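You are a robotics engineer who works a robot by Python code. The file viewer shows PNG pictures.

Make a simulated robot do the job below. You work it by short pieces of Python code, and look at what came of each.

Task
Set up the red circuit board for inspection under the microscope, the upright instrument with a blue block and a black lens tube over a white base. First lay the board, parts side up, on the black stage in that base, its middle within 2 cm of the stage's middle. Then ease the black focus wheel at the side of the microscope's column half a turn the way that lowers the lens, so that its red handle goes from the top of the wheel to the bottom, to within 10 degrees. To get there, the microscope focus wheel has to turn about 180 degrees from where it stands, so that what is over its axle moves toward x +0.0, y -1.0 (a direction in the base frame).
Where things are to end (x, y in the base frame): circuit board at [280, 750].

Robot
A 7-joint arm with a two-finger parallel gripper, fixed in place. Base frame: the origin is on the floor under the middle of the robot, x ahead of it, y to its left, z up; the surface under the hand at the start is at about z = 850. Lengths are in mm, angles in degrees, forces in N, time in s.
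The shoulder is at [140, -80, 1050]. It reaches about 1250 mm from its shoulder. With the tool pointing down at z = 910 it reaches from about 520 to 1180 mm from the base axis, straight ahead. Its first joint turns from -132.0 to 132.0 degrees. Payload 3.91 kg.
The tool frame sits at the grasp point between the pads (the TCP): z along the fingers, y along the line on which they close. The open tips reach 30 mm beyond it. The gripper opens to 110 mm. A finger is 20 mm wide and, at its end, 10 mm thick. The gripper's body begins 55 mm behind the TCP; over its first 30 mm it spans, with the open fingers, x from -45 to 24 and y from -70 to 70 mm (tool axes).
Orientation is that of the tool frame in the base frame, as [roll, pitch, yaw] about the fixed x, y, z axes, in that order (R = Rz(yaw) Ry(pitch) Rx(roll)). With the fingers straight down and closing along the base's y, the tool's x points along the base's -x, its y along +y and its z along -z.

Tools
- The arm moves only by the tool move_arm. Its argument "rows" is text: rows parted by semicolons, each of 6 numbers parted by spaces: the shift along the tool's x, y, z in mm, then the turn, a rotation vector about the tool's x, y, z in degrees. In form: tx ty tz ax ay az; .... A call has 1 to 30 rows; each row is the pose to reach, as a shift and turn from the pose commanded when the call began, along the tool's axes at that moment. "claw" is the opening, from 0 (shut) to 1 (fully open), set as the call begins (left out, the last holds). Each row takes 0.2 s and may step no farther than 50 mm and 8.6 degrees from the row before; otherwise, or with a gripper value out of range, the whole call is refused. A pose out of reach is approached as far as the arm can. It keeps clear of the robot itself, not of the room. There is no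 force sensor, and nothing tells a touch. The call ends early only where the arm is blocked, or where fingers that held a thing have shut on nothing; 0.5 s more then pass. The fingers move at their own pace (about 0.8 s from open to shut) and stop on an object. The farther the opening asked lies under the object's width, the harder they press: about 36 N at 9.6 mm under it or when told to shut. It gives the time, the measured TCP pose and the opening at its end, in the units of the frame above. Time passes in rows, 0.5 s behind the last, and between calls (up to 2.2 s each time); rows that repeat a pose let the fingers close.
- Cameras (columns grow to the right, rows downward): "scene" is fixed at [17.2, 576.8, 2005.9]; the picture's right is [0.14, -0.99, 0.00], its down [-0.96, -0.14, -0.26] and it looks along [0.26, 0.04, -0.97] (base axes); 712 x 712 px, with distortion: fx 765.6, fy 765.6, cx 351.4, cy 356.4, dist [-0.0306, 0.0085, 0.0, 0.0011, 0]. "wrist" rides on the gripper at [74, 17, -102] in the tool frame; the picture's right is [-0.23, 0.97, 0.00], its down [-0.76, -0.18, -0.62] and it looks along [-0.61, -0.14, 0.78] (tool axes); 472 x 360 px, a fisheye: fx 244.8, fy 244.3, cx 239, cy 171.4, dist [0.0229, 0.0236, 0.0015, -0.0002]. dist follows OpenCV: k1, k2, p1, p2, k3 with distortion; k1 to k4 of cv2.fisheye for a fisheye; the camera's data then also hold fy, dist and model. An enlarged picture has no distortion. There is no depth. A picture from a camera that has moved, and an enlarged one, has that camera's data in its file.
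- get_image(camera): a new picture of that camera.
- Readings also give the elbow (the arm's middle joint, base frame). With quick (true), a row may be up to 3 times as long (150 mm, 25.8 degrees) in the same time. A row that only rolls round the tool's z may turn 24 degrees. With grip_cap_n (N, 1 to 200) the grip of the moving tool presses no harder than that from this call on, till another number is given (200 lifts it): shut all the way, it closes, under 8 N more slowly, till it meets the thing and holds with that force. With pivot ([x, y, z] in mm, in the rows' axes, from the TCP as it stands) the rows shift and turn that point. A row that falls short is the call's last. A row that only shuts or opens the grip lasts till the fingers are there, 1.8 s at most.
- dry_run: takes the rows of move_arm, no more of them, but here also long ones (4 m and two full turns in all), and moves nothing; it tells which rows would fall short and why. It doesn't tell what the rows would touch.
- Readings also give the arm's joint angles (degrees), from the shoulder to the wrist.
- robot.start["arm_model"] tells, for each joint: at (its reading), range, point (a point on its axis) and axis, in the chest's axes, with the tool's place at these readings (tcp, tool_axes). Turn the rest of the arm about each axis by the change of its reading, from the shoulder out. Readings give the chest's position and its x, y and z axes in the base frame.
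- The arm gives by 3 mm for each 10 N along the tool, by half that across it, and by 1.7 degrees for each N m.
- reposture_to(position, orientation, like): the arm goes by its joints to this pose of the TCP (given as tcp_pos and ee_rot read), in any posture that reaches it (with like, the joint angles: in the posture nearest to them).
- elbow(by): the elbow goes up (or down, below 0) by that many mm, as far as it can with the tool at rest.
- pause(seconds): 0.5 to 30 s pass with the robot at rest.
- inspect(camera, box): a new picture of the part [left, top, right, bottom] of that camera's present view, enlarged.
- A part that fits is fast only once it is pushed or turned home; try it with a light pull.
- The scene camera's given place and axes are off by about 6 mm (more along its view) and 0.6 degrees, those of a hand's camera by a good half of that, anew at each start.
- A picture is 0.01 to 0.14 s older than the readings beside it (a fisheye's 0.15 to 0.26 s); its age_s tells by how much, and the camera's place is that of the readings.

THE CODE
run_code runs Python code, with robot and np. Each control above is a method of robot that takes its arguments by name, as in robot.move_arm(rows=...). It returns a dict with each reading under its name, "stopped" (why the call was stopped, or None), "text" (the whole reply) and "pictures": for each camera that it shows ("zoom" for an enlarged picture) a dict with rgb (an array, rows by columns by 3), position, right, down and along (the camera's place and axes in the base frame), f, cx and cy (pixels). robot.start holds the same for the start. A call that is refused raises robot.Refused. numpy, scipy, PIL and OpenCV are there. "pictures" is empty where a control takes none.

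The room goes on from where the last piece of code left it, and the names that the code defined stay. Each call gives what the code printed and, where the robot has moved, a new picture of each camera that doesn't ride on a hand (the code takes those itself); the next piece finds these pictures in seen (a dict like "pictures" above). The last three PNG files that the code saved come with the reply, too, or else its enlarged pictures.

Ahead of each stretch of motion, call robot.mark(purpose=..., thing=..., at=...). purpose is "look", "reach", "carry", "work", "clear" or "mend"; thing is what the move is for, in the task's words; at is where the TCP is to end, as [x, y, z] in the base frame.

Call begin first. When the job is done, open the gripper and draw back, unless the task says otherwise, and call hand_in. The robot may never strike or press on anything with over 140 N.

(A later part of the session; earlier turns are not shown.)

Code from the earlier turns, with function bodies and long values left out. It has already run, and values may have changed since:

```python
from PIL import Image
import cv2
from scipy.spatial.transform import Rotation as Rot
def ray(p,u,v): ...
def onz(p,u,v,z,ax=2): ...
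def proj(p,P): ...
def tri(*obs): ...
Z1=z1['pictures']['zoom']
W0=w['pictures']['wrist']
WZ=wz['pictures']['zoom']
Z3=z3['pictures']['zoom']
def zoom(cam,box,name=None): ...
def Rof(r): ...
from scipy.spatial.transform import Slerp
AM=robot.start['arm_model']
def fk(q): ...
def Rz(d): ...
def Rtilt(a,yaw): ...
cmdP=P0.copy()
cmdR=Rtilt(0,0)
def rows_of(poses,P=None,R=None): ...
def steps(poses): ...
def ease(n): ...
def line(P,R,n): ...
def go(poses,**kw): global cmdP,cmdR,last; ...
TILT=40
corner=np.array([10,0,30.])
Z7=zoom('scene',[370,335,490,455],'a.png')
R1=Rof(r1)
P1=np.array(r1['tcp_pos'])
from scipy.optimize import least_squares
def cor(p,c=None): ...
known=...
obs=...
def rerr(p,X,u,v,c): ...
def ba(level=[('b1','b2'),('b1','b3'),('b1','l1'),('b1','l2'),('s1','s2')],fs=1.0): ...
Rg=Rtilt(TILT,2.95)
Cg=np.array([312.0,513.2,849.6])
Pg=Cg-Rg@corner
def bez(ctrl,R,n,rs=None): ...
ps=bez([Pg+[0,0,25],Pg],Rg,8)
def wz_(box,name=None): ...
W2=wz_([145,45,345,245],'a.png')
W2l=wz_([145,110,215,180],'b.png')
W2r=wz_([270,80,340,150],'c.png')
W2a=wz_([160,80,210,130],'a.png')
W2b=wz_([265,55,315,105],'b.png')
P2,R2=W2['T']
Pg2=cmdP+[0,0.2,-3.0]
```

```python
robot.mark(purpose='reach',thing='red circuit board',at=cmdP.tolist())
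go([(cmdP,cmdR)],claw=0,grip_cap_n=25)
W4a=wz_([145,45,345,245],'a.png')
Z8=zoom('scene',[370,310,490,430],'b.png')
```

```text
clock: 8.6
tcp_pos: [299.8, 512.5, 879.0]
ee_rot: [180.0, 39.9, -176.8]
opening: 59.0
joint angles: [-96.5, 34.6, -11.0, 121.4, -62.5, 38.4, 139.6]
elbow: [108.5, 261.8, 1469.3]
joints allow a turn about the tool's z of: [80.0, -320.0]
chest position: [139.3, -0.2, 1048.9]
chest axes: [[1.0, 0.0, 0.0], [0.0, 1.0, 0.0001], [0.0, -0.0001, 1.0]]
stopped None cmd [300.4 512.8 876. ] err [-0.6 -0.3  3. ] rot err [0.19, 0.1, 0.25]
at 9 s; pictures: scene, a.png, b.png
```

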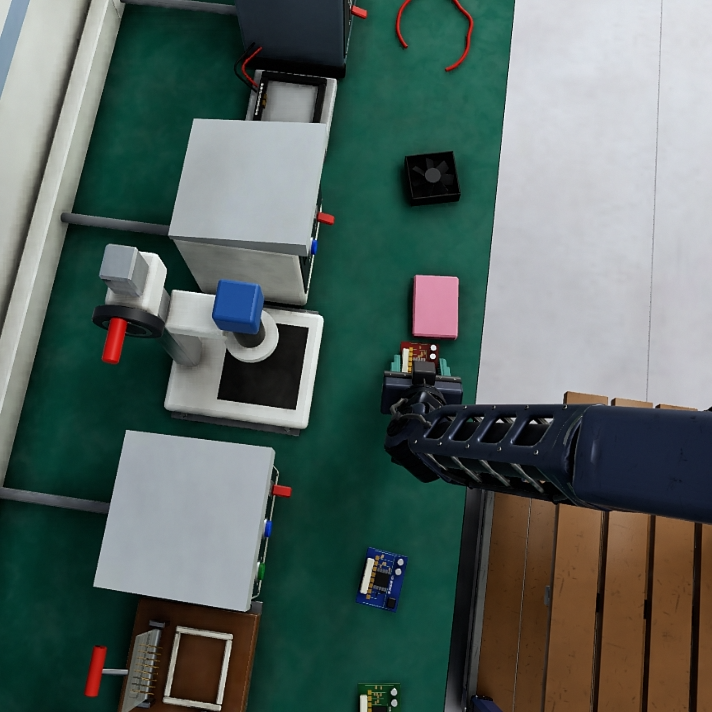

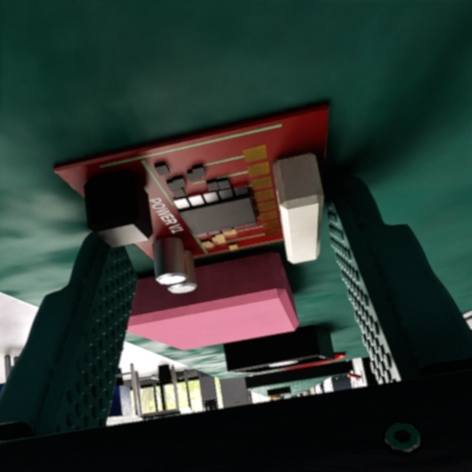

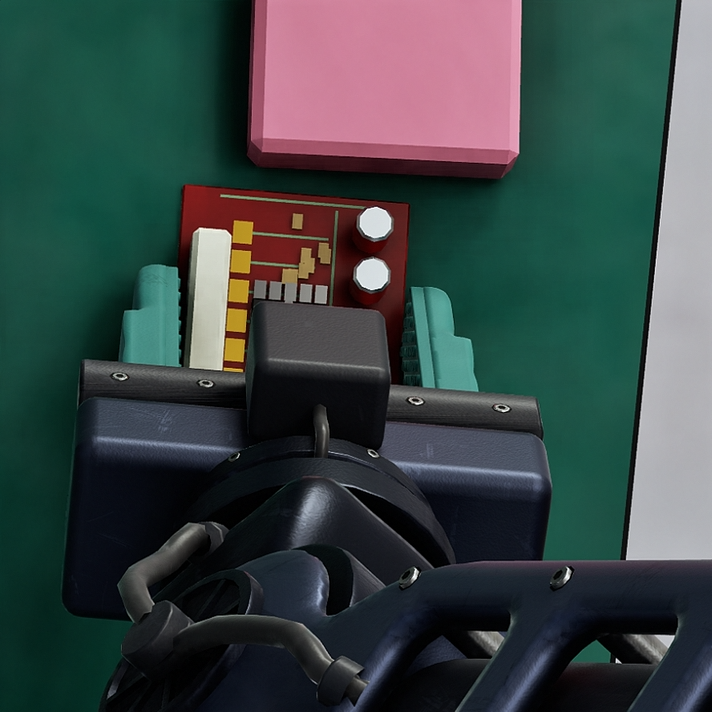

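```python
def overlay(p,curves,name,sc=2,box=None):
    q=cor(p);im=cv2.resize(p['rgb'],None,fx=sc,fy=sc,interpolation=cv2.INTER_CUBIC)
    for C,col in curves:
        uv=(proj(q,C)+0.5)*sc-0.5
        cv2.polylines(im,[np.round(uv*16).astype(np.int32)],False,col,1,cv2.LINE_AA,4)
    if box: im=im[box[1]*sc:box[3]*sc,box[0]*sc:box[2]*sc]
    Image.fromarray(im).save(name)
th=np.linspace(0,2*np.pi,73)
def circz(x,y,z,r): return np.stack([x+r*np.cos(th),y+r*np.sin(th),z+0*th],1)
rc=tri((cor(Z1),471,311),(cor(WZ),204,291));print(rc)
x,y,z=rc[0]
cv=[(circz(x,y,z,35),(255,0,0)),(circz(x,y,z-15,35),(0,255,0))]
overlay(Z1,cv,'a.png',3,[350,200,600,450]);overlay(WZ,cv,'b.png',4,[120,200,300,380])
```

```text
(array([ 281.1,  749.2, 1036.6]), [0.9, 0.9])
at 9 s; pictures: a.png, b.png
```

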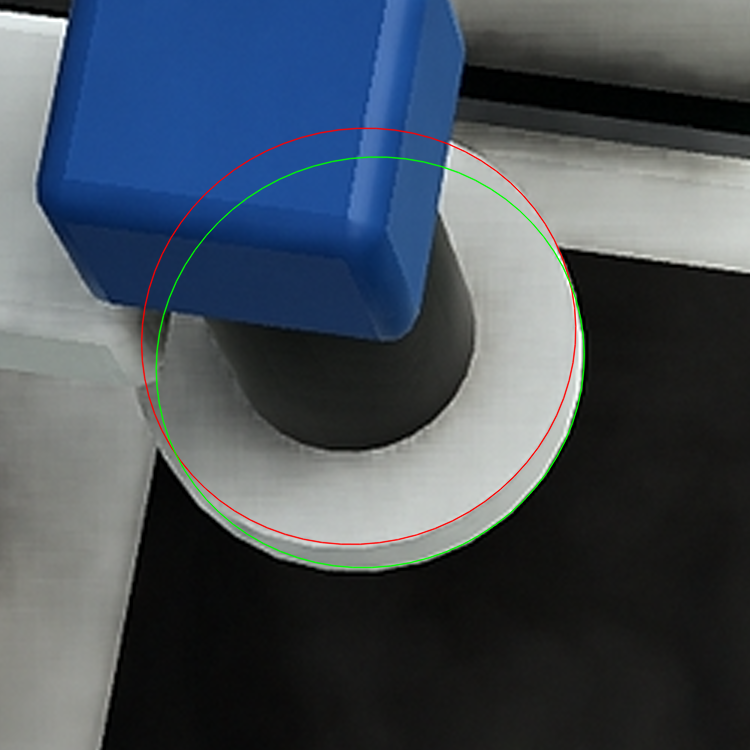

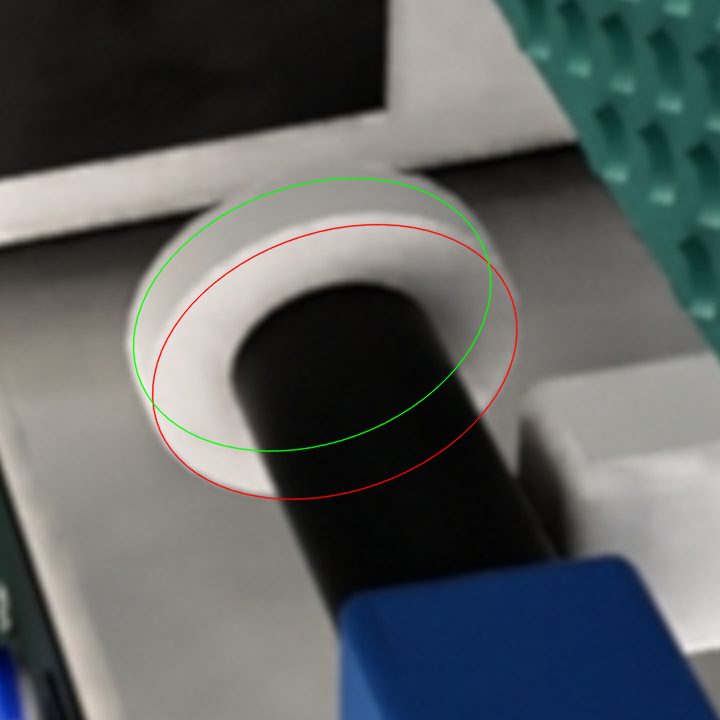

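```python
Rp=Rz(87.0)@cmdR
Pp=np.array([281.3,745.5,875])-Rp@corner
robot.mark(purpose='carry',thing='red circuit board',at=Pp.tolist())
Pf=Pp+[0,-125,14]
ps=bez([cmdP+[-3,0,50],cmdP+[-19,10,48],Pf],Rp,20,rs=lambda s:(s-0.08)/0.92);print(steps(ps))
print(robot.dry_run(rows=rows_of(ps))['text'])
go(ps)
W5=wz_(None,'c.png');W5a=wz_([145,45,345,245],'a.png')
Z9=zoom('scene',[200,280,440,520],'b.png')
```

```text
(np.float64(10.815453598620264), np.float64(7.0687500000000085))
every row is in reach
clock: 13.2
tcp_pos: [282.0, 609.6, 917.0]
ee_rot: [-179.7, 39.9, -90.0]
opening: 58.8
joint angles: [-48.8, 33.8, 32.5, 122.9, -154.5, 12.4, 133.8]
elbow: [341.7, 188.2, 1479.8]
joints allow a turn about the tool's z of: [130.0, -310.0]
chest position: [139.4, -0.1, 1048.9]
chest axes: [[1.0, 0.0, 0.0], [0.0, 1.0, 0.0], [0.0, 0.0, 1.0]]
stopped None cmd [281.2 608.9 918.4] err [ 0.8  0.7 -1.4] rot err [-0.09, -0.03, -0.14]
at 13 s; pictures: scene, c.png, a.png, b.png
```

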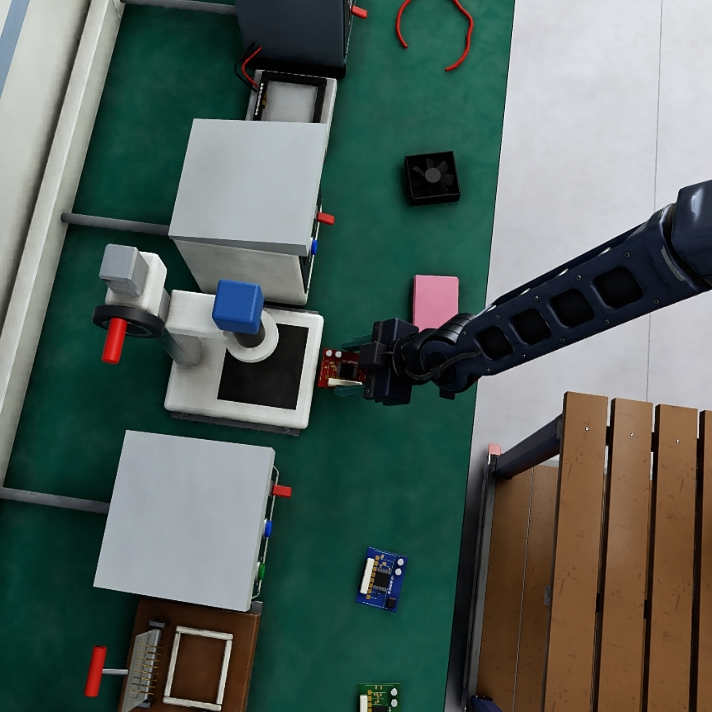

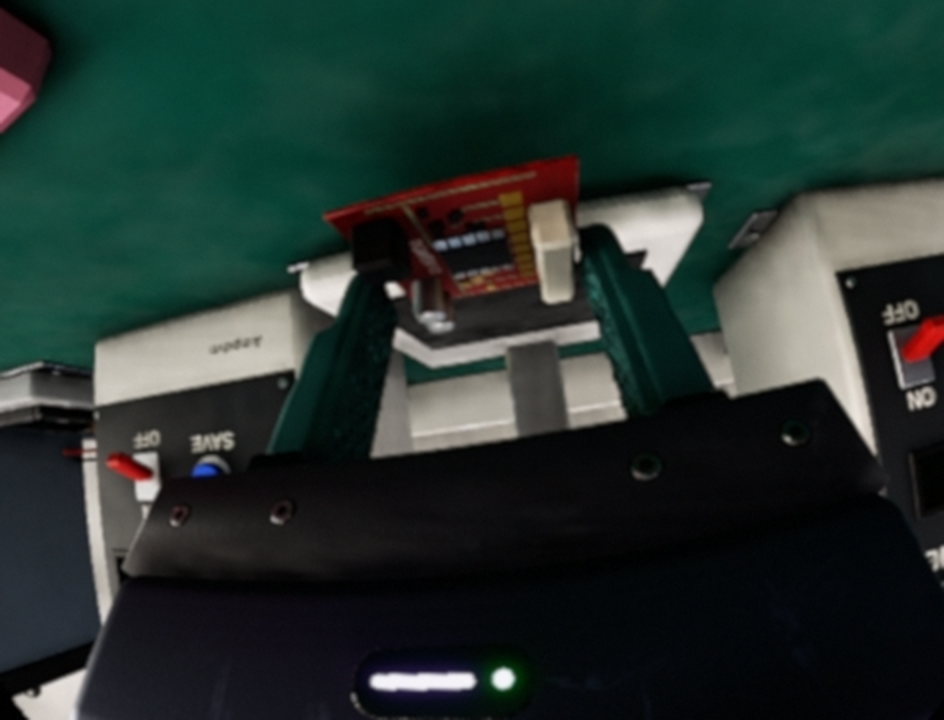

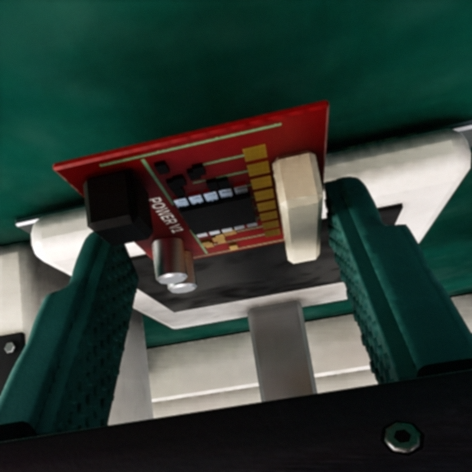

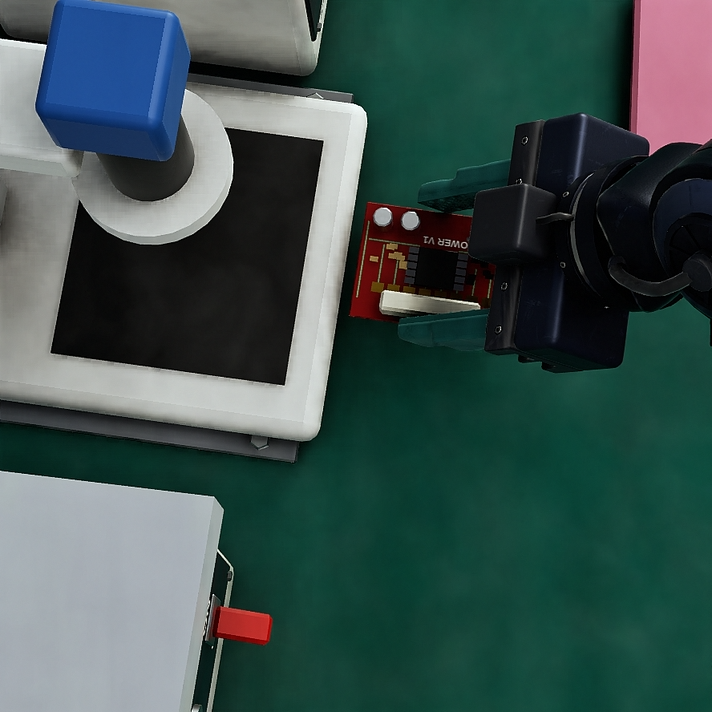

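```python
P5,R5=W5['T']
obs['s1'].append((W5a,402,204))
known.append((Z9,P5+R5@[-10,-29.5,30],418,203));known.append((Z9,P5+R5@[-10,29.5,30],400,319))
CAL,X=ba()
print(onz(cor(W5a),172,311,810.3,1),onz(cor(W5a),402,204,690.5,1))
# hand's box: top face corners in the tool frame, assuming x=-45
for p,(P,R),uvs in ((Z9,(P5,R5),[(470,258),(517,258),(478,190),(524,184)]),(Z7,(P1,R1),[(268,232),(402,240),(412,300),(270,290)])):
  for uv in uvs:
    o,d=ray(cor(p),*uv);o=R.T@(o-P);d=R.T@d;print(o+d*(-45-o[0])/d[0])
print([onz(cor(Z9),*uv,890) for uv in [(368,202),(349,316)]])
Pp=np.array([281.0,745.5,874.3])-Rp@corner
ps=bez([cmdP+[0,60,-5],Pp+[0,-2,12],Pp+[0,0,10],Pp],Rp,12)
print(np.array([p+Rp@corner for p,_ in ps]));print(robot.dry_run(rows=rows_of(ps))['text'])
```

```text
cost 22.075753945820694 cal [-2.5, 4.87, -1.22, -0.2, 0.23, -0.46, 1.28, -1.81, 3.3, -0.3, -0.11, 0.08]
b1 [274.6 482.4 849.8] [0.7 0.5 0.6]
b2 [271.8 541.6 849.8] [0.7 0.4 0.6]
b3 [351.1 545.4 849.8] [0.8 0.5 0.6]
l1 [276.7 492.1 849.8] [0.7 0.4 0.6]
l2 [274.8 532.1 849.8] [0.7 0.4 0.6]
cap1 [344.1 495.4 862.5] [0.8 0.4 0.7]
cap2 [330.4 494.8 862.3] [0.8 0.4 0.7]
s1 [215.5 690.6 875. ] [0.5 0.6 0.7]
s2 [346.2 690.2 875.1] [0.7 0.6 0.7]
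k1 [ -59.8  873.4 1076.8] [1.1 2.  4.2]
k2 [ -59.7  688.8 1106.3] [0.9 1.1 4.1]
k3 [ 125.9  689.1 1107.2] [1.2 0.8 2.7]
k4 [ 126.1  872.4 1080.7] [1.3 1.5 3.2]
[345.4 810.3 874.8] [215.  690.5 874.7]
[-45.   16.9 -63.1]
[-45.   20.2 -96.5]
[-45.  -16.  -61.9]
[-45.  -14.9 -94.3]
[-45.   15.5 -62.1]
[-45.  -14.4 -60.7]
[-45.  -15.  -89.5]
[-45.   15.8 -90.3]
[array([312.6, 661.4, 890. ]), array([252.4, 662.3, 890. ])]
[[281.3 625.2 888.6]
 [281.3 638.3 887.7]
 [281.3 657.5 886.8]
 [281.2 680.  886. ]
 [281.2 702.2 885.4]
 [281.1 720.7 884.6]
 [281.  733.7 883.5]
 [281.  741.1 881.7]
 [281.  744.4 879.4]
 [281.  745.3 877. ]
 [281.  745.5 875.1]
 [281.  745.5 874.3]]
every row is in reach
at 13 s; pictures: scene
```

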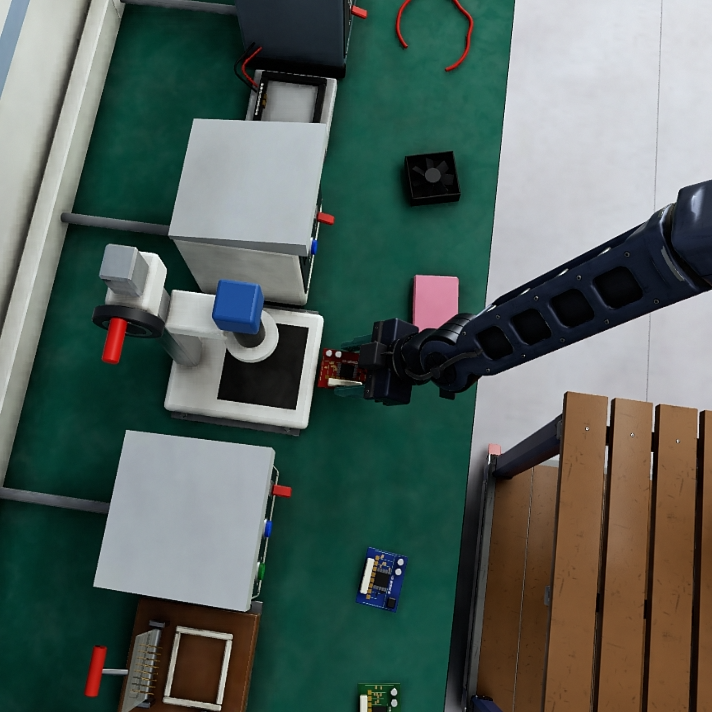

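```python
Pp=np.array([279.8,746.0,874.4])-Rp@corner
robot.mark(purpose='carry',thing='red circuit board',at=Pp.tolist())
ps=bez([cmdP+[0,60,-5],Pp+[0,-2,11],Pp+[0,0,9],Pp],Rp,13)
go(ps)
W6a=wz_([145,45,345,245],'a.png');W6r=wz_([260,70,330,140],'c.png')
Z10=zoom('scene',[200,290,380,470],'b.png')
```

```text
clock: 16.0
tcp_pos: [279.9, 733.8, 906.3]
ee_rot: [-179.9, 40.0, -90.2]
opening: 58.8
joint angles: [-62.0, 40.6, 21.6, 106.1, -135.3, 5.3, 118.0]
elbow: [306.9, 263.4, 1431.3]
joints allow a turn about the tool's z of: [140.0, -320.0]
chest position: [139.4, -0.1, 1048.9]
chest axes: [[1.0, 0.0, 0.0], [0.0, 1.0, 0.0001], [0.0, -0.0001, 1.0]]
stopped None cmd [279.7 734.4 903.8] err [ 0.2 -0.6  2.5] rot err [0.01, 0.12, -0.21]
at 16 s; pictures: scene, a.png, c.png, b.png
```

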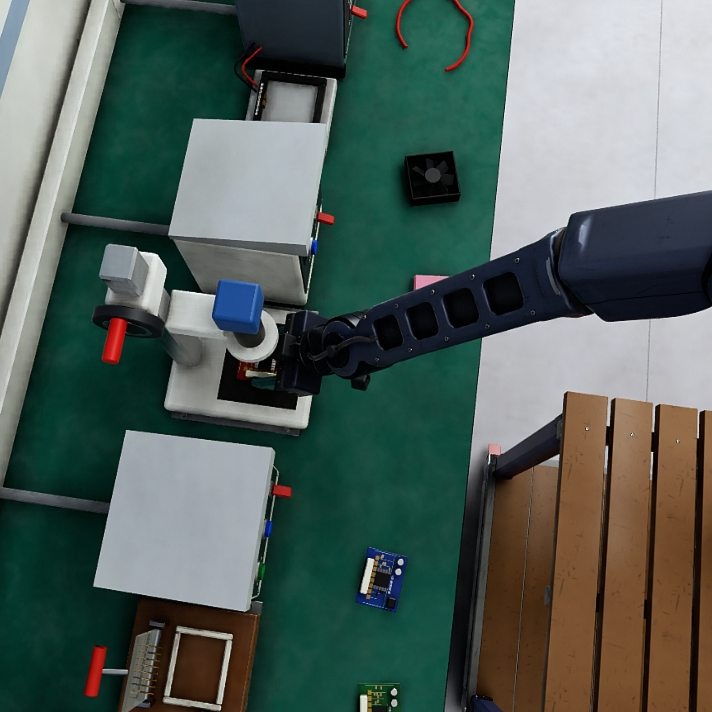

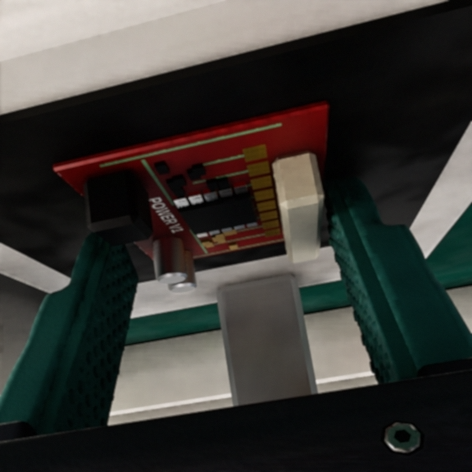

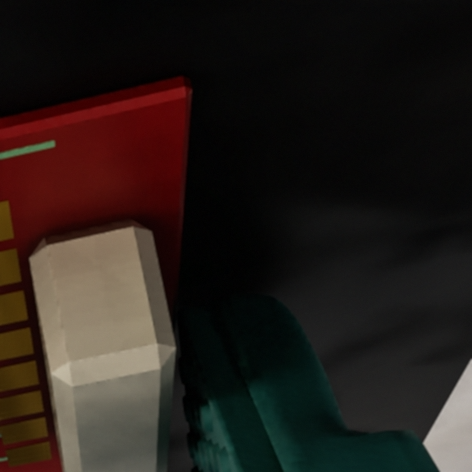

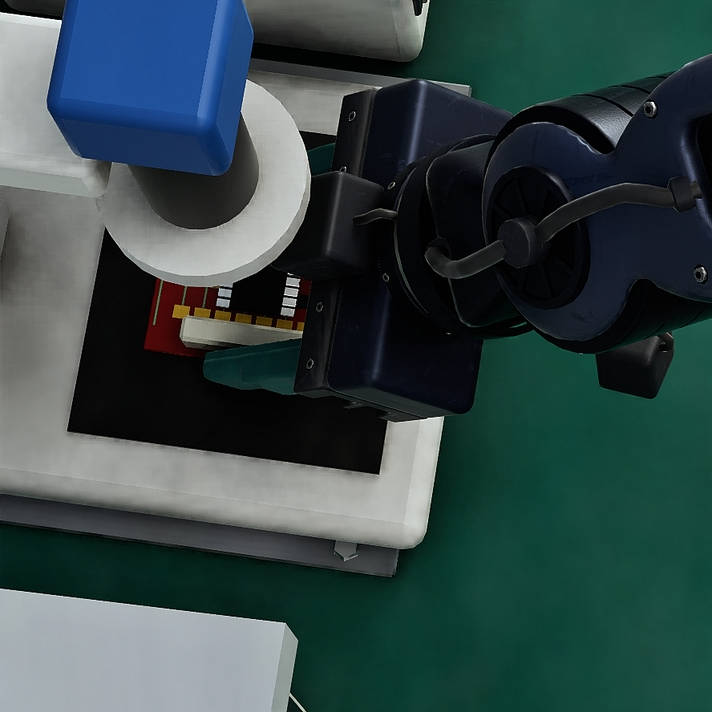

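```python
q=cor(Z3)
for uv in [(562,679),(668,691),(677,684),(697,565)]: print('colbase',onz(q,*uv,875))
print('wrist colbase',onz(cor(W6a),218,288,875),onz(cor(W6a),297,276,875))
for z in (1230,1240,1250):
    print(z,[onz(q,*uv,z) for uv in [(132,197),(144,212),(296,232),(309,220),(345,56)]])
for y in (862,865,868,871):
    print(y,'wheel c',onz(q,286,476,y,1),'handle tip',onz(q,194,662,y,1),'root',onz(q,241,440,y,1))
Z11=zoom('scene',[85,285,175,375],'a.png')
im=(255*(Z11['rgb']/255.)**0.5).astype(np.uint8);Image.fromarray(im).resize((1424,1424),Image.BICUBIC).save('a.png')
Z12=zoom('scene',[0,180,340,520],'b.png')
```

```text
colbase [260.8 880.  875. ]
colbase [261.4 849.9 875. ]
colbase [263.8 847.8 875. ]
colbase [298.6 848.7 875. ]
wrist colbase [298.7 847.5 875. ] [260.3 853.3 875. ]
1230 [array([ 268.6,  889.7, 1230. ]), array([ 265.8,  886.7, 1230. ]), array([ 265.8,  856. , 1230. ]), array([ 268.6,  854. , 1230. ]), array([ 303.8,  854.2, 1230. ])]
1240 [array([ 265.3,  885.8, 1240. ]), array([ 262.6,  882.8, 1240. ]), array([ 262.6,  852.5, 1240. ]), array([ 265.4,  850.5, 1240. ]), array([ 300.1,  850.6, 1240. ])]
1250 [array([ 262. ,  881.8, 1250. ]), array([ 259.3,  878.8, 1250. ]), array([ 259.3,  848.9, 1250. ]), array([ 262.1,  847. , 1250. ]), array([ 296.4,  847.1, 1250. ])]
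862 wheel c [ 227.2  862.  1187.3] handle tip [ 180.   862.  1215.9] root [ 225.4  862.  1217.6]
865 wheel c [ 229.5  865.  1178.5] handle tip [ 181.7  865.  1207.5] root [ 227.7  865.  1209.2]
868 wheel c [ 231.8  868.  1169.8] handle tip [ 183.5  868.  1199. ] root [ 229.9  868.  1200.8]
871 wheel c [ 234.  871. 1161.] handle tip [ 185.3  871.  1190.6] root [ 232.2  871.  1192.3]
at 16 s; pictures: a.png, b.png
```

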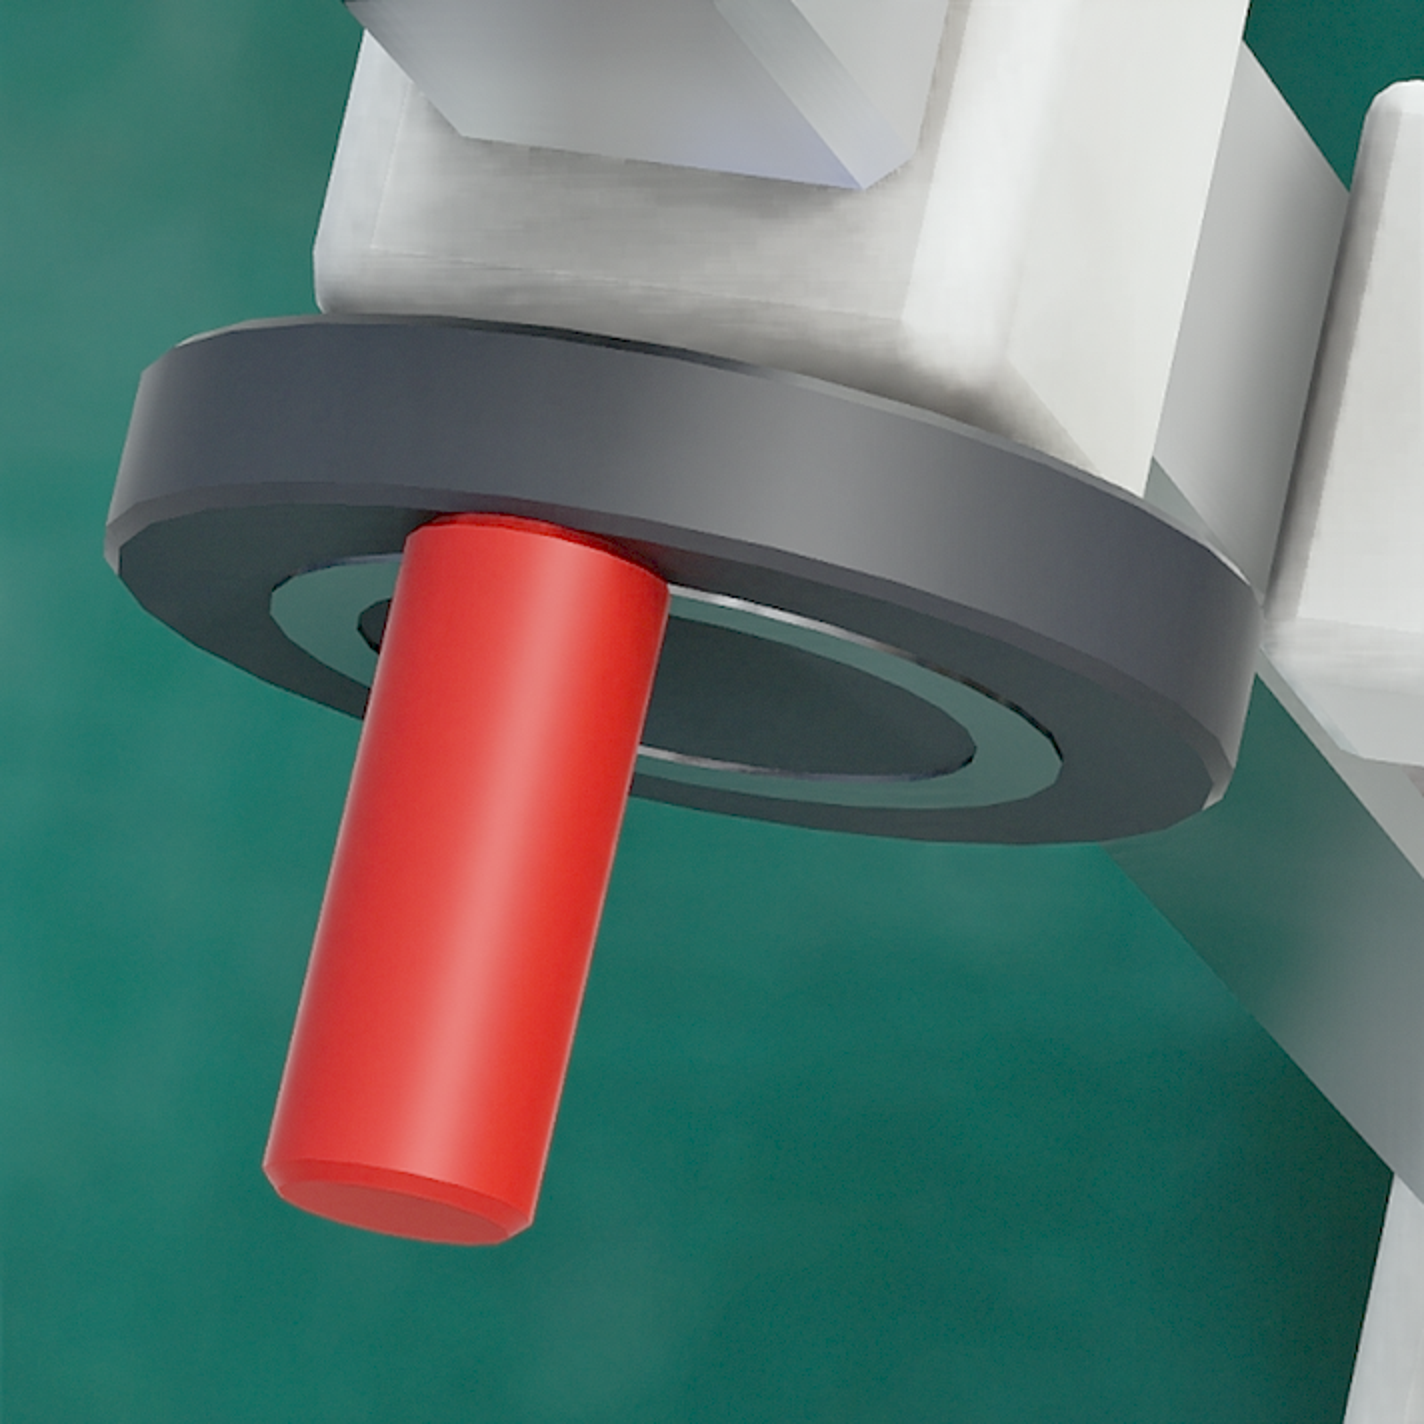

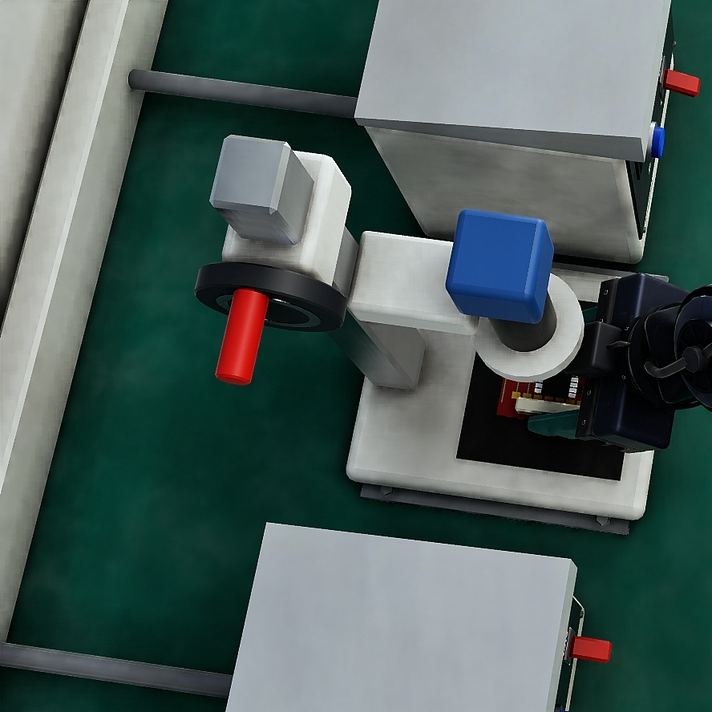

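```python
def Rx(d): return Rot.from_euler('x',d,degrees=True).as_matrix()
def Ry(d): return Rot.from_euler('y',d,degrees=True).as_matrix()
RNG=np.array(AM['range'])
def ik(P,R,q0,q3=None):
    def f(q):
        p,r,_=fk(q)
        return np.r_[p-P,Rot.from_matrix(r@R.T).as_rotvec()*300,(q-q0)*0.001,[0 if q3 is None else (q[2]-q3)*0.3]]
    s=least_squares(f,np.array(q0,float));return s.x,np.linalg.norm(s.fun[:6])
AX=np.array([230,865,1178.]);RH=30
def wpose(t,psi0,lean=0,yaw=0,xg=194,ax=None,rh=None):
    ax=AX if ax is None else ax;rh=RH if rh is None else rh
    R=Rx(t)@Rz(yaw)@Ry(-lean)@Rx(psi0)@Rtilt(90,0)
    return np.array([xg,ax[1],ax[2]])+Rx(t)@[0,0,rh],R
qn=np.array(last['joint angles'])
print(fk(qn)[0],fk(qn)[2])
for q3 in (-30,0,30):
  for q0 in ([-100,60,0,45,-90,99,170],[-100,60,0,45,90,-99,0]):
    q,e=ik(*wpose(0,0),np.array(q0,float),q3);print(q3,q,round(e,2),fk(q)[2][3])
```

```text
[279.4 734.5 905.3] [[ 139.4  -80.1  879.1]
 [ 139.4  -80.1 1049.1]
 [ 188.9   13.1 1172.3]
 [ 304.8  266.1 1432.8]
 [ 305.5  397.2 1331.4]
 [ 278.8  602.9 1062.6]
 [ 279.   647.9 1008.9]]
-30 [-111.6   57.9  -30.    53.2  -64.7   87.2  105.6] 0.0 [ -16.5  373.  1303.6]
-30 [-111.6   57.9  -30.    53.2  115.3  -87.2  -74.4] 0.0 [ -16.4  373.1 1303.7]
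0 [-99.   55.1   0.   53.2 -87.1  98.6 108.5] 0.0 [  65.6  383.  1322.1]
0 [-99.   55.1   0.   53.2  92.9 -98.6 -71.5] 0.0 [  65.7  383.  1322. ]
30 [ -86.4   57.9   30.    53.2 -110.2  110.2  106.7] 0.0 [ 146.8  399.  1303.7]
30 [ -86.4   57.9   30.    53.2   69.8 -110.2  -73.4] 0.0 [ 146.8  399.  1303.7]
at 16 s; pictures: none, as the robot has not moved
```

```python
q=cor(Z12)
print('rail',[onz(q,*uv,850) for uv in [(168,0),(0,690)]],[onz(q,*uv,950) for uv in [(105,0),(0,330)]])
W0c=cor(W0);print('wall',[onz(W0c,u,v,1080,1) for u,v in [(452,130),(462,90),(471,150),(471,220)]])
def boxpts(x,y,z,n=5):
    g=np.stack(np.meshgrid(np.linspace(*x,n),np.linspace(*y,n),np.linspace(*z,n)),-1).reshape(-1,3);return g
def cyl(a,b,r,n=8):
    d=(b-a)/np.linalg.norm(b-a);u=np.cross(d,[0.3,0.5,0.81]);u/=np.linalg.norm(u);v=np.cross(d,u)
    t=np.linspace(0,2*np.pi,16,endpoint=False)
    return np.concatenate([a+(b-a)*s+r*(np.outer(np.cos(t),u)+np.outer(np.sin(t),v)) for s in np.linspace(0,1,n)])
Rc=np.array([[-0.23,0.97,0],[-0.76,-0.18,-0.62],[-0.61,-0.14,0.78]]).T
HAND={'fing':np.r_[boxpts((-10,10),(20,35),(-55,30)),boxpts((-10,10),(-35,-20),(-55,30))],'body':boxpts((-24,24),(-60,60),(-100,-55),9),'box':boxpts((-47,-24),(-17,17),(-95,-60)),
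'cam':boxpts((-16,16),(-16,16),(-32,3))@Rc.T+[74,17,-102],'flange':cyl(np.array([0,0,-95.]),np.array([0,0,-205.]),42)}
def dbox(P,lo,hi): return np.linalg.norm(np.maximum(0,np.maximum(np.array(lo)-P,P-np.array(hi))),axis=1).min()
def dists(P):
    Q=P.copy();Q[:,2]+=(np.clip(P[:,1],689,873)-689)*0.145
    return {'nbox':dbox(Q,(-62,660,850),(128,875,1108)),'head':dbox(P,(250,712,1018),(312,850,1178)),'col':dbox(P,(246,835,875),(315,895,1247)),'wheel':dbox(P,(229,824,1137),(246,906,1219)),'handle':dbox(P,(181,856,1199),(229,874,1217)),'wall':1030-P[:,1].max()}
def clear(q,skip=()):
    p,R,J=fk(q);parts={k:v@R.T+p for k,v in HAND.items()}
    parts['fore']=cyl(J[3],J[5],50,20)
    q2=np.array(q,float);q2[5]+=10;a=Rot.from_matrix(fk(q2)[1]@R.T).as_rotvec();a/=np.linalg.norm(a)
    parts['wrist']=np.r_[cyl(J[5]-45*a,J[5]+45*a,45),cyl(J[5]-65*a,J[5]+65*a,12)]
    return min((round(float(d),1),k,o) for k,v in parts.items() for o,d in dists(v).items() if (k,o) not in skip and o not in skip)
for psi0,lean,yaw in ((0,0,0),(30,0,0),(30,5,0),(45,5,0),(30,5,-5),(20,4,-4)):
    qq=np.array([-99,55,0,53,93,-99,-71.+psi0]);print('psi0',psi0,lean,yaw)
    for t in range(0,181,30):
        qq,e=ik(*wpose(t,psi0,lean,yaw),qq,0);print('  ',t,qq,clear(qq,skip=('handle',('fing','wheel'),('fing','col'),('fing','head'))))
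```

```text
rail [array([ 556.3, 1111.4,  850. ]), array([   9.7, 1107.2,  850. ])] [array([ 503. , 1111.1,  950. ]), array([ 247.9, 1123.4,  950. ])]
wall [array([ 165.3, 1080. , 1092. ]), array([  56. , 1080. , 1093.2]), array([ 173. , 1080. , 1170.4]), array([ 322.9, 1080. , 1260. ])]
psi0 0 0 0
   0 [-99.   55.1   0.   53.2  92.9 -98.6 -71.5] (17.3, 'cam', 'nbox')
   30 [-99.2  53.1  -0.   57.5  93.3 -98.6 -39.1] (49.4, 'cam', 'nbox')
   60 [-99.3  52.1  -0.   60.8  93.6 -98.6  -6.8] (40.2, 'wrist', 'nbox')
   90 [-99.3  52.2  -0.   62.3  93.9 -98.5  24.9] (24.8, 'wrist', 'nbox')
   120 [-99.3  53.4  -0.   61.8  94.  -98.4  55.5] (10.4, 'wrist', 'nbox')
   150 [-99.2  55.3  -0.   59.4  93.9 -98.3  85. ] (1.0, 'wrist', 'nbox')
   180 [-99.   57.5  -0.   55.5  93.6 -98.3 113.3] (0.0, 'wrist', 'nbox')
psi0 30 0 0
   0 [-99.   55.1   0.   53.2  92.9 -98.6 -41.5] (58.8, 'wrist', 'nbox')
   30 [-99.2  53.1  -0.   57.5  93.3 -98.6  -9.1] (52.6, 'wrist', 'nbox')
   60 [-99.3  52.1  -0.   60.8  93.6 -98.6  23.2] (40.2, 'wrist', 'nbox')
   90 [-99.3  52.2  -0.   62.3  93.9 -98.5  54.9] (24.8, 'wrist', 'nbox')
   120 [-99.3  53.4  -0.   61.8  94.  -98.4  85.5] (10.4, 'wrist', 'nbox')
   150 [-99.2  55.3  -0.   59.4  93.9 -98.3 115. ] (1.0, 'wrist', 'nbox')
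   180 [-99.   57.5  -0.   55.5  93.6 -98.3 143.3] (0.0, 'wrist', 'nbox')
psi0 30 5 0
   0 [ -99.    55.7   -0.    54.    88.3 -100.1  -40.8] (40.9, 'wrist', 'nbox')
   30 [ -99.    54.9    0.    55.8   90.  -102.3   -9.6] (38.4, 'wrist', 'nbox')
   60 [ -99.1   54.5    0.    57.2   92.7 -103.4   21.8] (33.4, 'wrist', 'nbox')
   90 [ -99.1   54.5    0.    57.8   95.5 -103.    53. ] (27.2, 'wrist', 'nbox')
   120 [ -99.1   55.     0.    57.6   97.6 -101.4   83.6] (21.4, 'wrist', 'nbox')
   150 [-99.   55.8  -0.   56.6  98.5 -99.  113.4] (17.7, 'wrist', 'nbox')
   180 [-99.   56.7  -0.   54.9  98.  -96.5 142.5] (14.5, 'body', 'nbox')
psi0 45 5 0
   0 [ -99.    55.7   -0.    54.    88.3 -100.1  -25.8] (40.9, 'wrist', 'nbox')
   30 [ -99.    54.9    0.    55.8   90.  -102.3    5.4] (38.4, 'wrist', 'nbox')
   60 [ -99.1   54.5    0.    57.2   92.7 -103.4   36.8] (33.4, 'wrist', 'nbox')
   90 [ -99.1   54.5    0.    57.8   95.5 -103.    68. ] (27.2, 'wrist', 'nbox')
   120 [ -99.1   55.     0.    57.6   97.6 -101.4   98.6] (21.4, 'wrist', 'nbox')
   150 [-99.   55.8  -0.   56.6  98.5 -99.  128.4] (17.7, 'wrist', 'nbox')
   180 [-99.   56.7  -0.   54.9  98.  -96.5 157.5] (8.0, 'body', 'nbox')
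psi0 30 5 -5
   0 [ -98.8   58.4   -0.    48.6   89.2 -104.6  -43.6] (43.2, 'wrist', 'nbox')
   30 [ -98.9   56.8    0.    51.    93.1 -105.5  -12.1] (49.5, 'wrist', 'nbox')
   60 [ -99.    55.1    0.    54.1   97.1 -104.3   20. ] (46.4, 'body', 'nbox')
   90 [ -99.1   53.8    0.    57.2   99.8 -101.3   52.1] (34.8, 'body', 'nbox')
   120 [-99.1  53.2  -0.   59.4 100.6 -97.4  83.6] (34.1, 'box', 'nbox')
   150 [-99.1  53.4  -0.   60.3  99.2 -93.9 114.3] (24.5, 'wrist', 'nbox')
   180 [-99.1  54.3  -0.   59.7  96.2 -91.7 144.3] (14.0, 'body', 'nbox')
psi0 20 4 -4
   0 [ -98.8   57.8   -0.    49.6   90.  -103.4  -53.1] (46.5, 'cam', 'nbox')
   30 [ -98.9   56.1    0.    52.3   93.2 -104.1  -21.5] (50.1, 'wrist', 'nbox')
   60 [ -99.    54.5    0.    55.5   96.4 -103.1   10.7] (48.0, 'body', 'nbox')
   90 [ -99.1   53.5    0.    58.2   98.7 -100.7   42.7] (31.3, 'body', 'nbox')
   120 [-99.2  53.2  -0.   59.9  99.3 -97.6  74. ] (30.4, 'body', 'nbox')
   150 [-99.2  53.7  -0.   60.1  98.1 -94.8 104.5] (19.8, 'wrist', 'nbox')
   180 [-99.1  54.9  -0.   58.9  95.7 -93.  134.2] (11.3, 'wrist', 'nbox')
at 16 s; pictures: none, as the robot has not moved
```

```python
PSI,LEAN,YAW=15,6,-3
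Pw,Rw=wpose(0,PSI,LEAN,YAW)
Ppre=Pw+[-80,0,20]
qpre,e=ik(Ppre,Rw,np.array([-99,55,0,53,93,-99,-56.]),-15);print(Ppre,qpre,e,clear(qpre))
for Pm,Rm in (([280,615,930],Rp),([240,600,1050],Rtilt(55,90)),([180,610,1200],Rtilt(75,90)),([150,620,1250],Rtilt(80,90))):
    qm,e=ik(np.array(Pm,float),Rm,qn,15);print(Pm,qm,round(e,1))
    out=[]
    for s in np.linspace(0,1,11):
        qq=qm+(qpre-qm)*s;p=fk(qq)[0];d=(Ppre-Pm)/np.linalg.norm(Ppre-Pm);off=np.linalg.norm(np.cross(p-Pm,d))
        print('   ',round(s,1),p,fk(qq)[1][:,2],round(off),clear(qq))
```

```text
[ 114.  865. 1228.] [-109.    60.   -15.    44.9  100.  -102.2  -62.3] 6.199835565756465e-06 (37.7, 'fing', 'handle')
[280, 615, 930] [ -63.4   29.6   15.   122.2 -195.8   10.1  180.4] 0.0
    0.0 [280. 615. 930.] [ 0.   0.6 -0.8] 0 (100.2, 'box', 'head')
    0.1 [278.  654.2 920.1] [ 0.   0.5 -0.8] 37 (54.7, 'box', 'head')
    0.2 [237.3 704.  924.2] [-0.1  0.5 -0.8] 74 (8.4, 'box', 'head')
    0.3 [177.4 774.  956.7] [-0.4  0.6 -0.7] 114 (0.0, 'body', 'head')
    0.4 [ 124.   856.  1023.6] [-0.5  0.7 -0.4] 136 (0.0, 'body', 'nbox')
    0.5 [  96.9  929.8 1116.6] [-0.5  0.9 -0.1] 126 (0.0, 'cam', 'nbox')
    0.6 [ 102.2  974.8 1213.3] [-0.3  0.9  0.4] 94 (0.0, 'wrist', 'nbox')
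    0.7 [ 129.6  981.5 1285.8] [0.1 0.8 0.6] 80 (17.4, 'fing', 'wall')
    0.8 [ 157.1  955.6 1312.1] [0.5 0.5 0.7] 89 (24.8, 'wrist', 'nbox')
    0.9 [ 158.5  912.1 1287.6] [0.9 0.2 0.5] 71 (35.9, 'body', 'handle')
    1.0 [ 114.  865. 1228.] [ 1.  -0.1  0.1] 0 (37.7, 'fing', 'handle')
[240, 600, 1050] [ -65.6   17.6   15.   128.3 -196.5   20.2  186. ] 0.0
    0.0 [ 240.  600. 1050.] [ 0.   0.8 -0.6] 0 (81.7, 'fing', 'head')
    0.1 [ 258.4  644.3 1032.6] [ 0.1  0.7 -0.7] 48 (38.0, 'fing', 'head')
    0.2 [ 230.6  691.1 1022. ] [-0.   0.6 -0.8] 75 (9.4, 'fing', 'head')
    0.3 [ 173.9  755.3 1038.3] [-0.2  0.7 -0.7] 98 (0.0, 'body', 'head')
    0.4 [ 117.3  833.6 1091.3] [-0.4  0.8 -0.5] 102 (0.0, 'cam', 'nbox')
    0.5 [  86.   908.  1173.4] [-0.4  0.9 -0.1] 73 (0.0, 'cam', 'nbox')
    0.6 [  89.9  957.4 1260.9] [-0.3  0.9  0.3] 27 (14.3, 'body', 'handle')
    0.7 [ 119.7  970.3 1323.7] [0.1 0.8 0.6] 61 (27.4, 'fing', 'wall')
    0.8 [ 151.4  950.  1338.7] [0.5 0.5 0.7] 95 (38.9, 'body', 'handle')
    0.9 [ 156.7  910.3 1301.4] [0.9 0.2 0.5] 77 (39.4, 'body', 'handle')
    1.0 [ 114.  865. 1228.] [ 1.  -0.1  0.1] 0 (37.7, 'fing', 'handle')
[180, 610, 1200] [ -71.2    7.6   15.   128.4 -186.4   30.8  182.6] 0.0
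    0.0 [ 180.  610. 1200.] [ 0.   1.  -0.3] 0 (80.1, 'fing', 'nbox')
    0.1 [ 210.9  658.3 1170.2] [ 0.1  0.9 -0.4] 54 (27.8, 'fing', 'head')
    0.2 [ 192.1  703.6 1142.7] [ 0.1  0.8 -0.6] 75 (20.0, 'fing', 'head')
    0.3 [ 139.8  761.1 1143. ] [-0.2  0.8 -0.6] 73 (27.3, 'fing', 'nbox')
    0.4 [  85.   830.8 1181.9] [-0.4  0.8 -0.4] 57 (34.2, 'cam', 'nbox')
    0.5 [  55.9  898.3 1250.1] [-0.4  0.9 -0. ] 51 (44.2, 'body', 'handle')
    0.6 [  63.9  945.4 1322. ] [-0.2  0.9  0.3] 89 (43.0, 'fing', 'wall')
    0.7 [  99.6  960.5 1367.7] [0.1 0.8 0.6] 129 (37.0, 'fing', 'wall')
    0.8 [ 137.9  944.7 1365.9] [0.5 0.5 0.7] 137 (49.3, 'fing', 'wall')
    0.9 [ 149.6  908.9 1313.7] [0.9 0.2 0.5] 93 (51.9, 'body', 'handle')
    1.0 [ 114.  865. 1228.] [ 1.  -0.1  0.1] 0 (37.7, 'fing', 'handle')
[150, 620, 1250] [ -74.5    5.6   15.   126.2 -180.6   31.5  179. ] 0.0
    0.0 [ 150.  620. 1250.] [ 0.   1.  -0.2] 0 (107.6, 'fing', 'head')
    0.1 [ 178.7  668.9 1214.7] [ 0.1  0.9 -0.4] 47 (44.3, 'fing', 'head')
    0.2 [ 158.8  714.1 1183.7] [ 0.   0.8 -0.6] 62 (53.9, 'fing', 'head')
    0.3 [ 107.8  769.5 1182.1] [-0.2  0.8 -0.6] 58 (55.2, 'fing', 'nbox')
    0.4 [  56.7  835.  1218.9] [-0.4  0.9 -0.3] 62 (62.7, 'cam', 'nbox')
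    0.5 [  32.9  898.2 1282.6] [-0.4  0.9  0. ] 95 (75.0, 'body', 'handle')
    0.6 [  46.4  942.4 1347.5] [-0.2  0.9  0.4] 138 (45.9, 'fing', 'wall')
    0.7 [  86.9  956.9 1384.7] [0.1 0.8 0.6] 165 (40.8, 'fing', 'wall')
    0.8 [ 129.2  942.3 1375.1] [0.5 0.5 0.6] 155 (51.8, 'fing', 'wall')
    0.9 [ 144.8  908.  1317.2] [0.9 0.2 0.4] 99 (57.2, 'cam', 'wall')
    1.0 [ 114.  865. 1228.] [ 1.  -0.1  0.1] 0 (37.7, 'fing', 'handle')
at 16 s; pictures: none, as the robot has not moved
```

```python
Rh=Rtilt(35,0)
H0=np.array([200,865,1208.]);off=np.array([0,0,10.])
Ph=H0-Rh@off
Ppre=Ph-Rh[:,2]*55
print(Ph,Ppre)
def spline(ctrl,R,n,rs):
    ctrl=np.array([cmdP]+[np.array(c,float) for c in ctrl]);from scipy.interpolate import BSpline
    k=3;t=np.r_[[0]*k,np.linspace(0,1,len(ctrl)-k+1),[1]*k];C=BSpline(t,ctrl,k)(np.linspace(0,1,800))
    L=np.r_[0,np.cumsum(np.linalg.norm(np.diff(C,axis=0),axis=1))];L/=L[-1]
    sl=Slerp([0,1],Rot.from_matrix([cmdR,R]))
    return [(np.array([np.interp(s,L,C[:,i]) for i in range(3)]),sl(float(np.clip(rs(s),0,1))).as_matrix()) for s in ease(n)]
def ss(a,b): 
    def f(s):
        t=np.clip((s-a)/(b-a),0,1);return t*t*(3-2*t)
    return f
ps=spline([cmdP+[0,-30,9],[280,645,940],[270,625,1080],[225,660,1250],[178,790,1285],Ppre],Rh,27,ss(0.05,0.8));print(steps(ps))
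qq=qn.copy()
for i,(p,r) in enumerate(ps):
    qq,e=ik(p,r,qq,22-i*0.8);print(p,qq,clear(qq))
print(robot.dry_run(rows=rows_of(ps))['text'])
arc=[(Ph+Rx(t)@[0,0,30]-[0,0,30],Rh) for t in (0,90,180)]
print(robot.dry_run(rows=rows_of(ps+arc))['text'])
```

```text
[ 194.3  865.  1216.2] [ 162.7  865.  1261.2]
(np.float64(32.888141000115404), np.float64(9.902800509695938))
[279.7 732.1 904.5] [ -61.6   40.6   22.   106.5 -136.9    5.6  119.3] (11.6, 'box', 'head')
[279.7 725.5 906.6] [ -62.    39.8   21.2  107.4 -143.6    5.5  126.3] (14.2, 'box', 'head')
[279.7 715.2 910.4] [ -62.3   38.6   20.4  108.9 -152.2    5.4  135.3] (19.8, 'box', 'head')
[279.7 701.6 916.4] [ -62.4   37.1   19.6  110.8 -161.3    5.5  144.9] (26.4, 'box', 'head')
[279.5 685.8 925.6] [ -62.7   35.1   18.8  112.9 -165.9    5.8  150.7] (32.7, 'box', 'head')
[279.1 669.6 939.4] [ -63.2   32.6   18.   115.1 -162.1    6.   149.3] (44.1, 'box', 'head')
[278.1 655.3 958.7] [ -64.2   29.7   17.2  116.9 -146.5    6.   137.6] (57.2, 'box', 'head')
[276.6 644.8 982.8] [ -65.6   26.7   16.4  117.9 -118.6    7.   115.1] (59.6, 'fing', 'head')
[ 274.3  638.  1010.2] [-67.6  23.8  15.6 117.9 -91.8  10.2  95.2] (45.3, 'fing', 'head')
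[ 271.   634.5 1039.9] [-70.   21.4  14.8 116.9 -74.9  15.9  86.2] (38.6, 'fing', 'head')
[ 266.6  633.7 1070.8] [-72.7  19.6  14.  114.7 -64.4  23.5  84.3] (36.7, 'fing', 'head')
[ 260.9  635.4 1102.4] [-75.5  18.6  13.2 111.4 -57.3  32.5  85.9] (33.3, 'fing', 'head')
[ 253.9  639.7 1134.1] [-78.2  18.5  12.4 107.  -52.1  42.2  89.1] (28.4, 'fing', 'head')
[ 245.7  647.6 1165. ] [-80.7  19.3  11.6 101.6 -48.   51.9  92.7] (21.3, 'fing', 'head')
[ 236.4  659.6 1193.9] [-83.   21.   10.8  95.4 -44.8  61.1  96.2] (10.9, 'fing', 'head')
[ 226.1  676.4 1219.3] [-85.   23.4  10.   88.6 -42.4  69.4  99.2] (21.3, 'fing', 'head')
[ 215.5  697.5 1239.8] [-86.8  26.3   9.2  81.4 -40.7  76.3 101.2] (41.5, 'fing', 'head')
[ 205.2  721.3 1254.8] [-88.3  29.6   8.4  74.4 -39.6  81.6 102.1] (58.9, 'fing', 'head')
[ 195.8  746.1 1264.7] [-89.8  32.8   7.6  67.9 -39.   85.3 101.6] (50.4, 'fing', 'wheel')
[ 187.5  770.6 1270.1] [-91.   36.    6.8  61.9 -38.8  87.7 100.1] (40.2, 'fing', 'wheel')
[ 180.4  793.5 1272. ] [-92.   39.2   6.   56.1 -38.5  89.8  98.7] (37.0, 'fing', 'handle')
[ 174.7  814.  1271.4] [-92.9  42.4   5.2  50.4 -38.2  91.8  97.2] (25.1, 'fing', 'handle')
[ 170.2  831.6 1269.3] [-93.7  45.4   4.4  45.1 -37.9  93.5  95.9] (22.0, 'fing', 'handle')
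[ 166.9  845.8 1266.5] [-94.3  48.2   3.6  40.4 -37.6  95.   94.5] (19.9, 'fing', 'handle')
[ 164.5  856.3 1263.8] [-94.7  50.4   2.8  36.4 -37.2  96.3  93.4] (18.3, 'fing', 'handle')
[ 163.2  862.8 1261.9] [-95.1  51.9   2.   33.7 -36.7  97.1  92.6] (19.2, 'fing', 'handle')
[ 162.7  865.  1261.2] [-95.3  52.5   1.2  32.7 -36.1  97.4  92.2] (20.0, 'fing', 'handle')
every row is in reach
every row is in reach
at 16 s; pictures: scene
```

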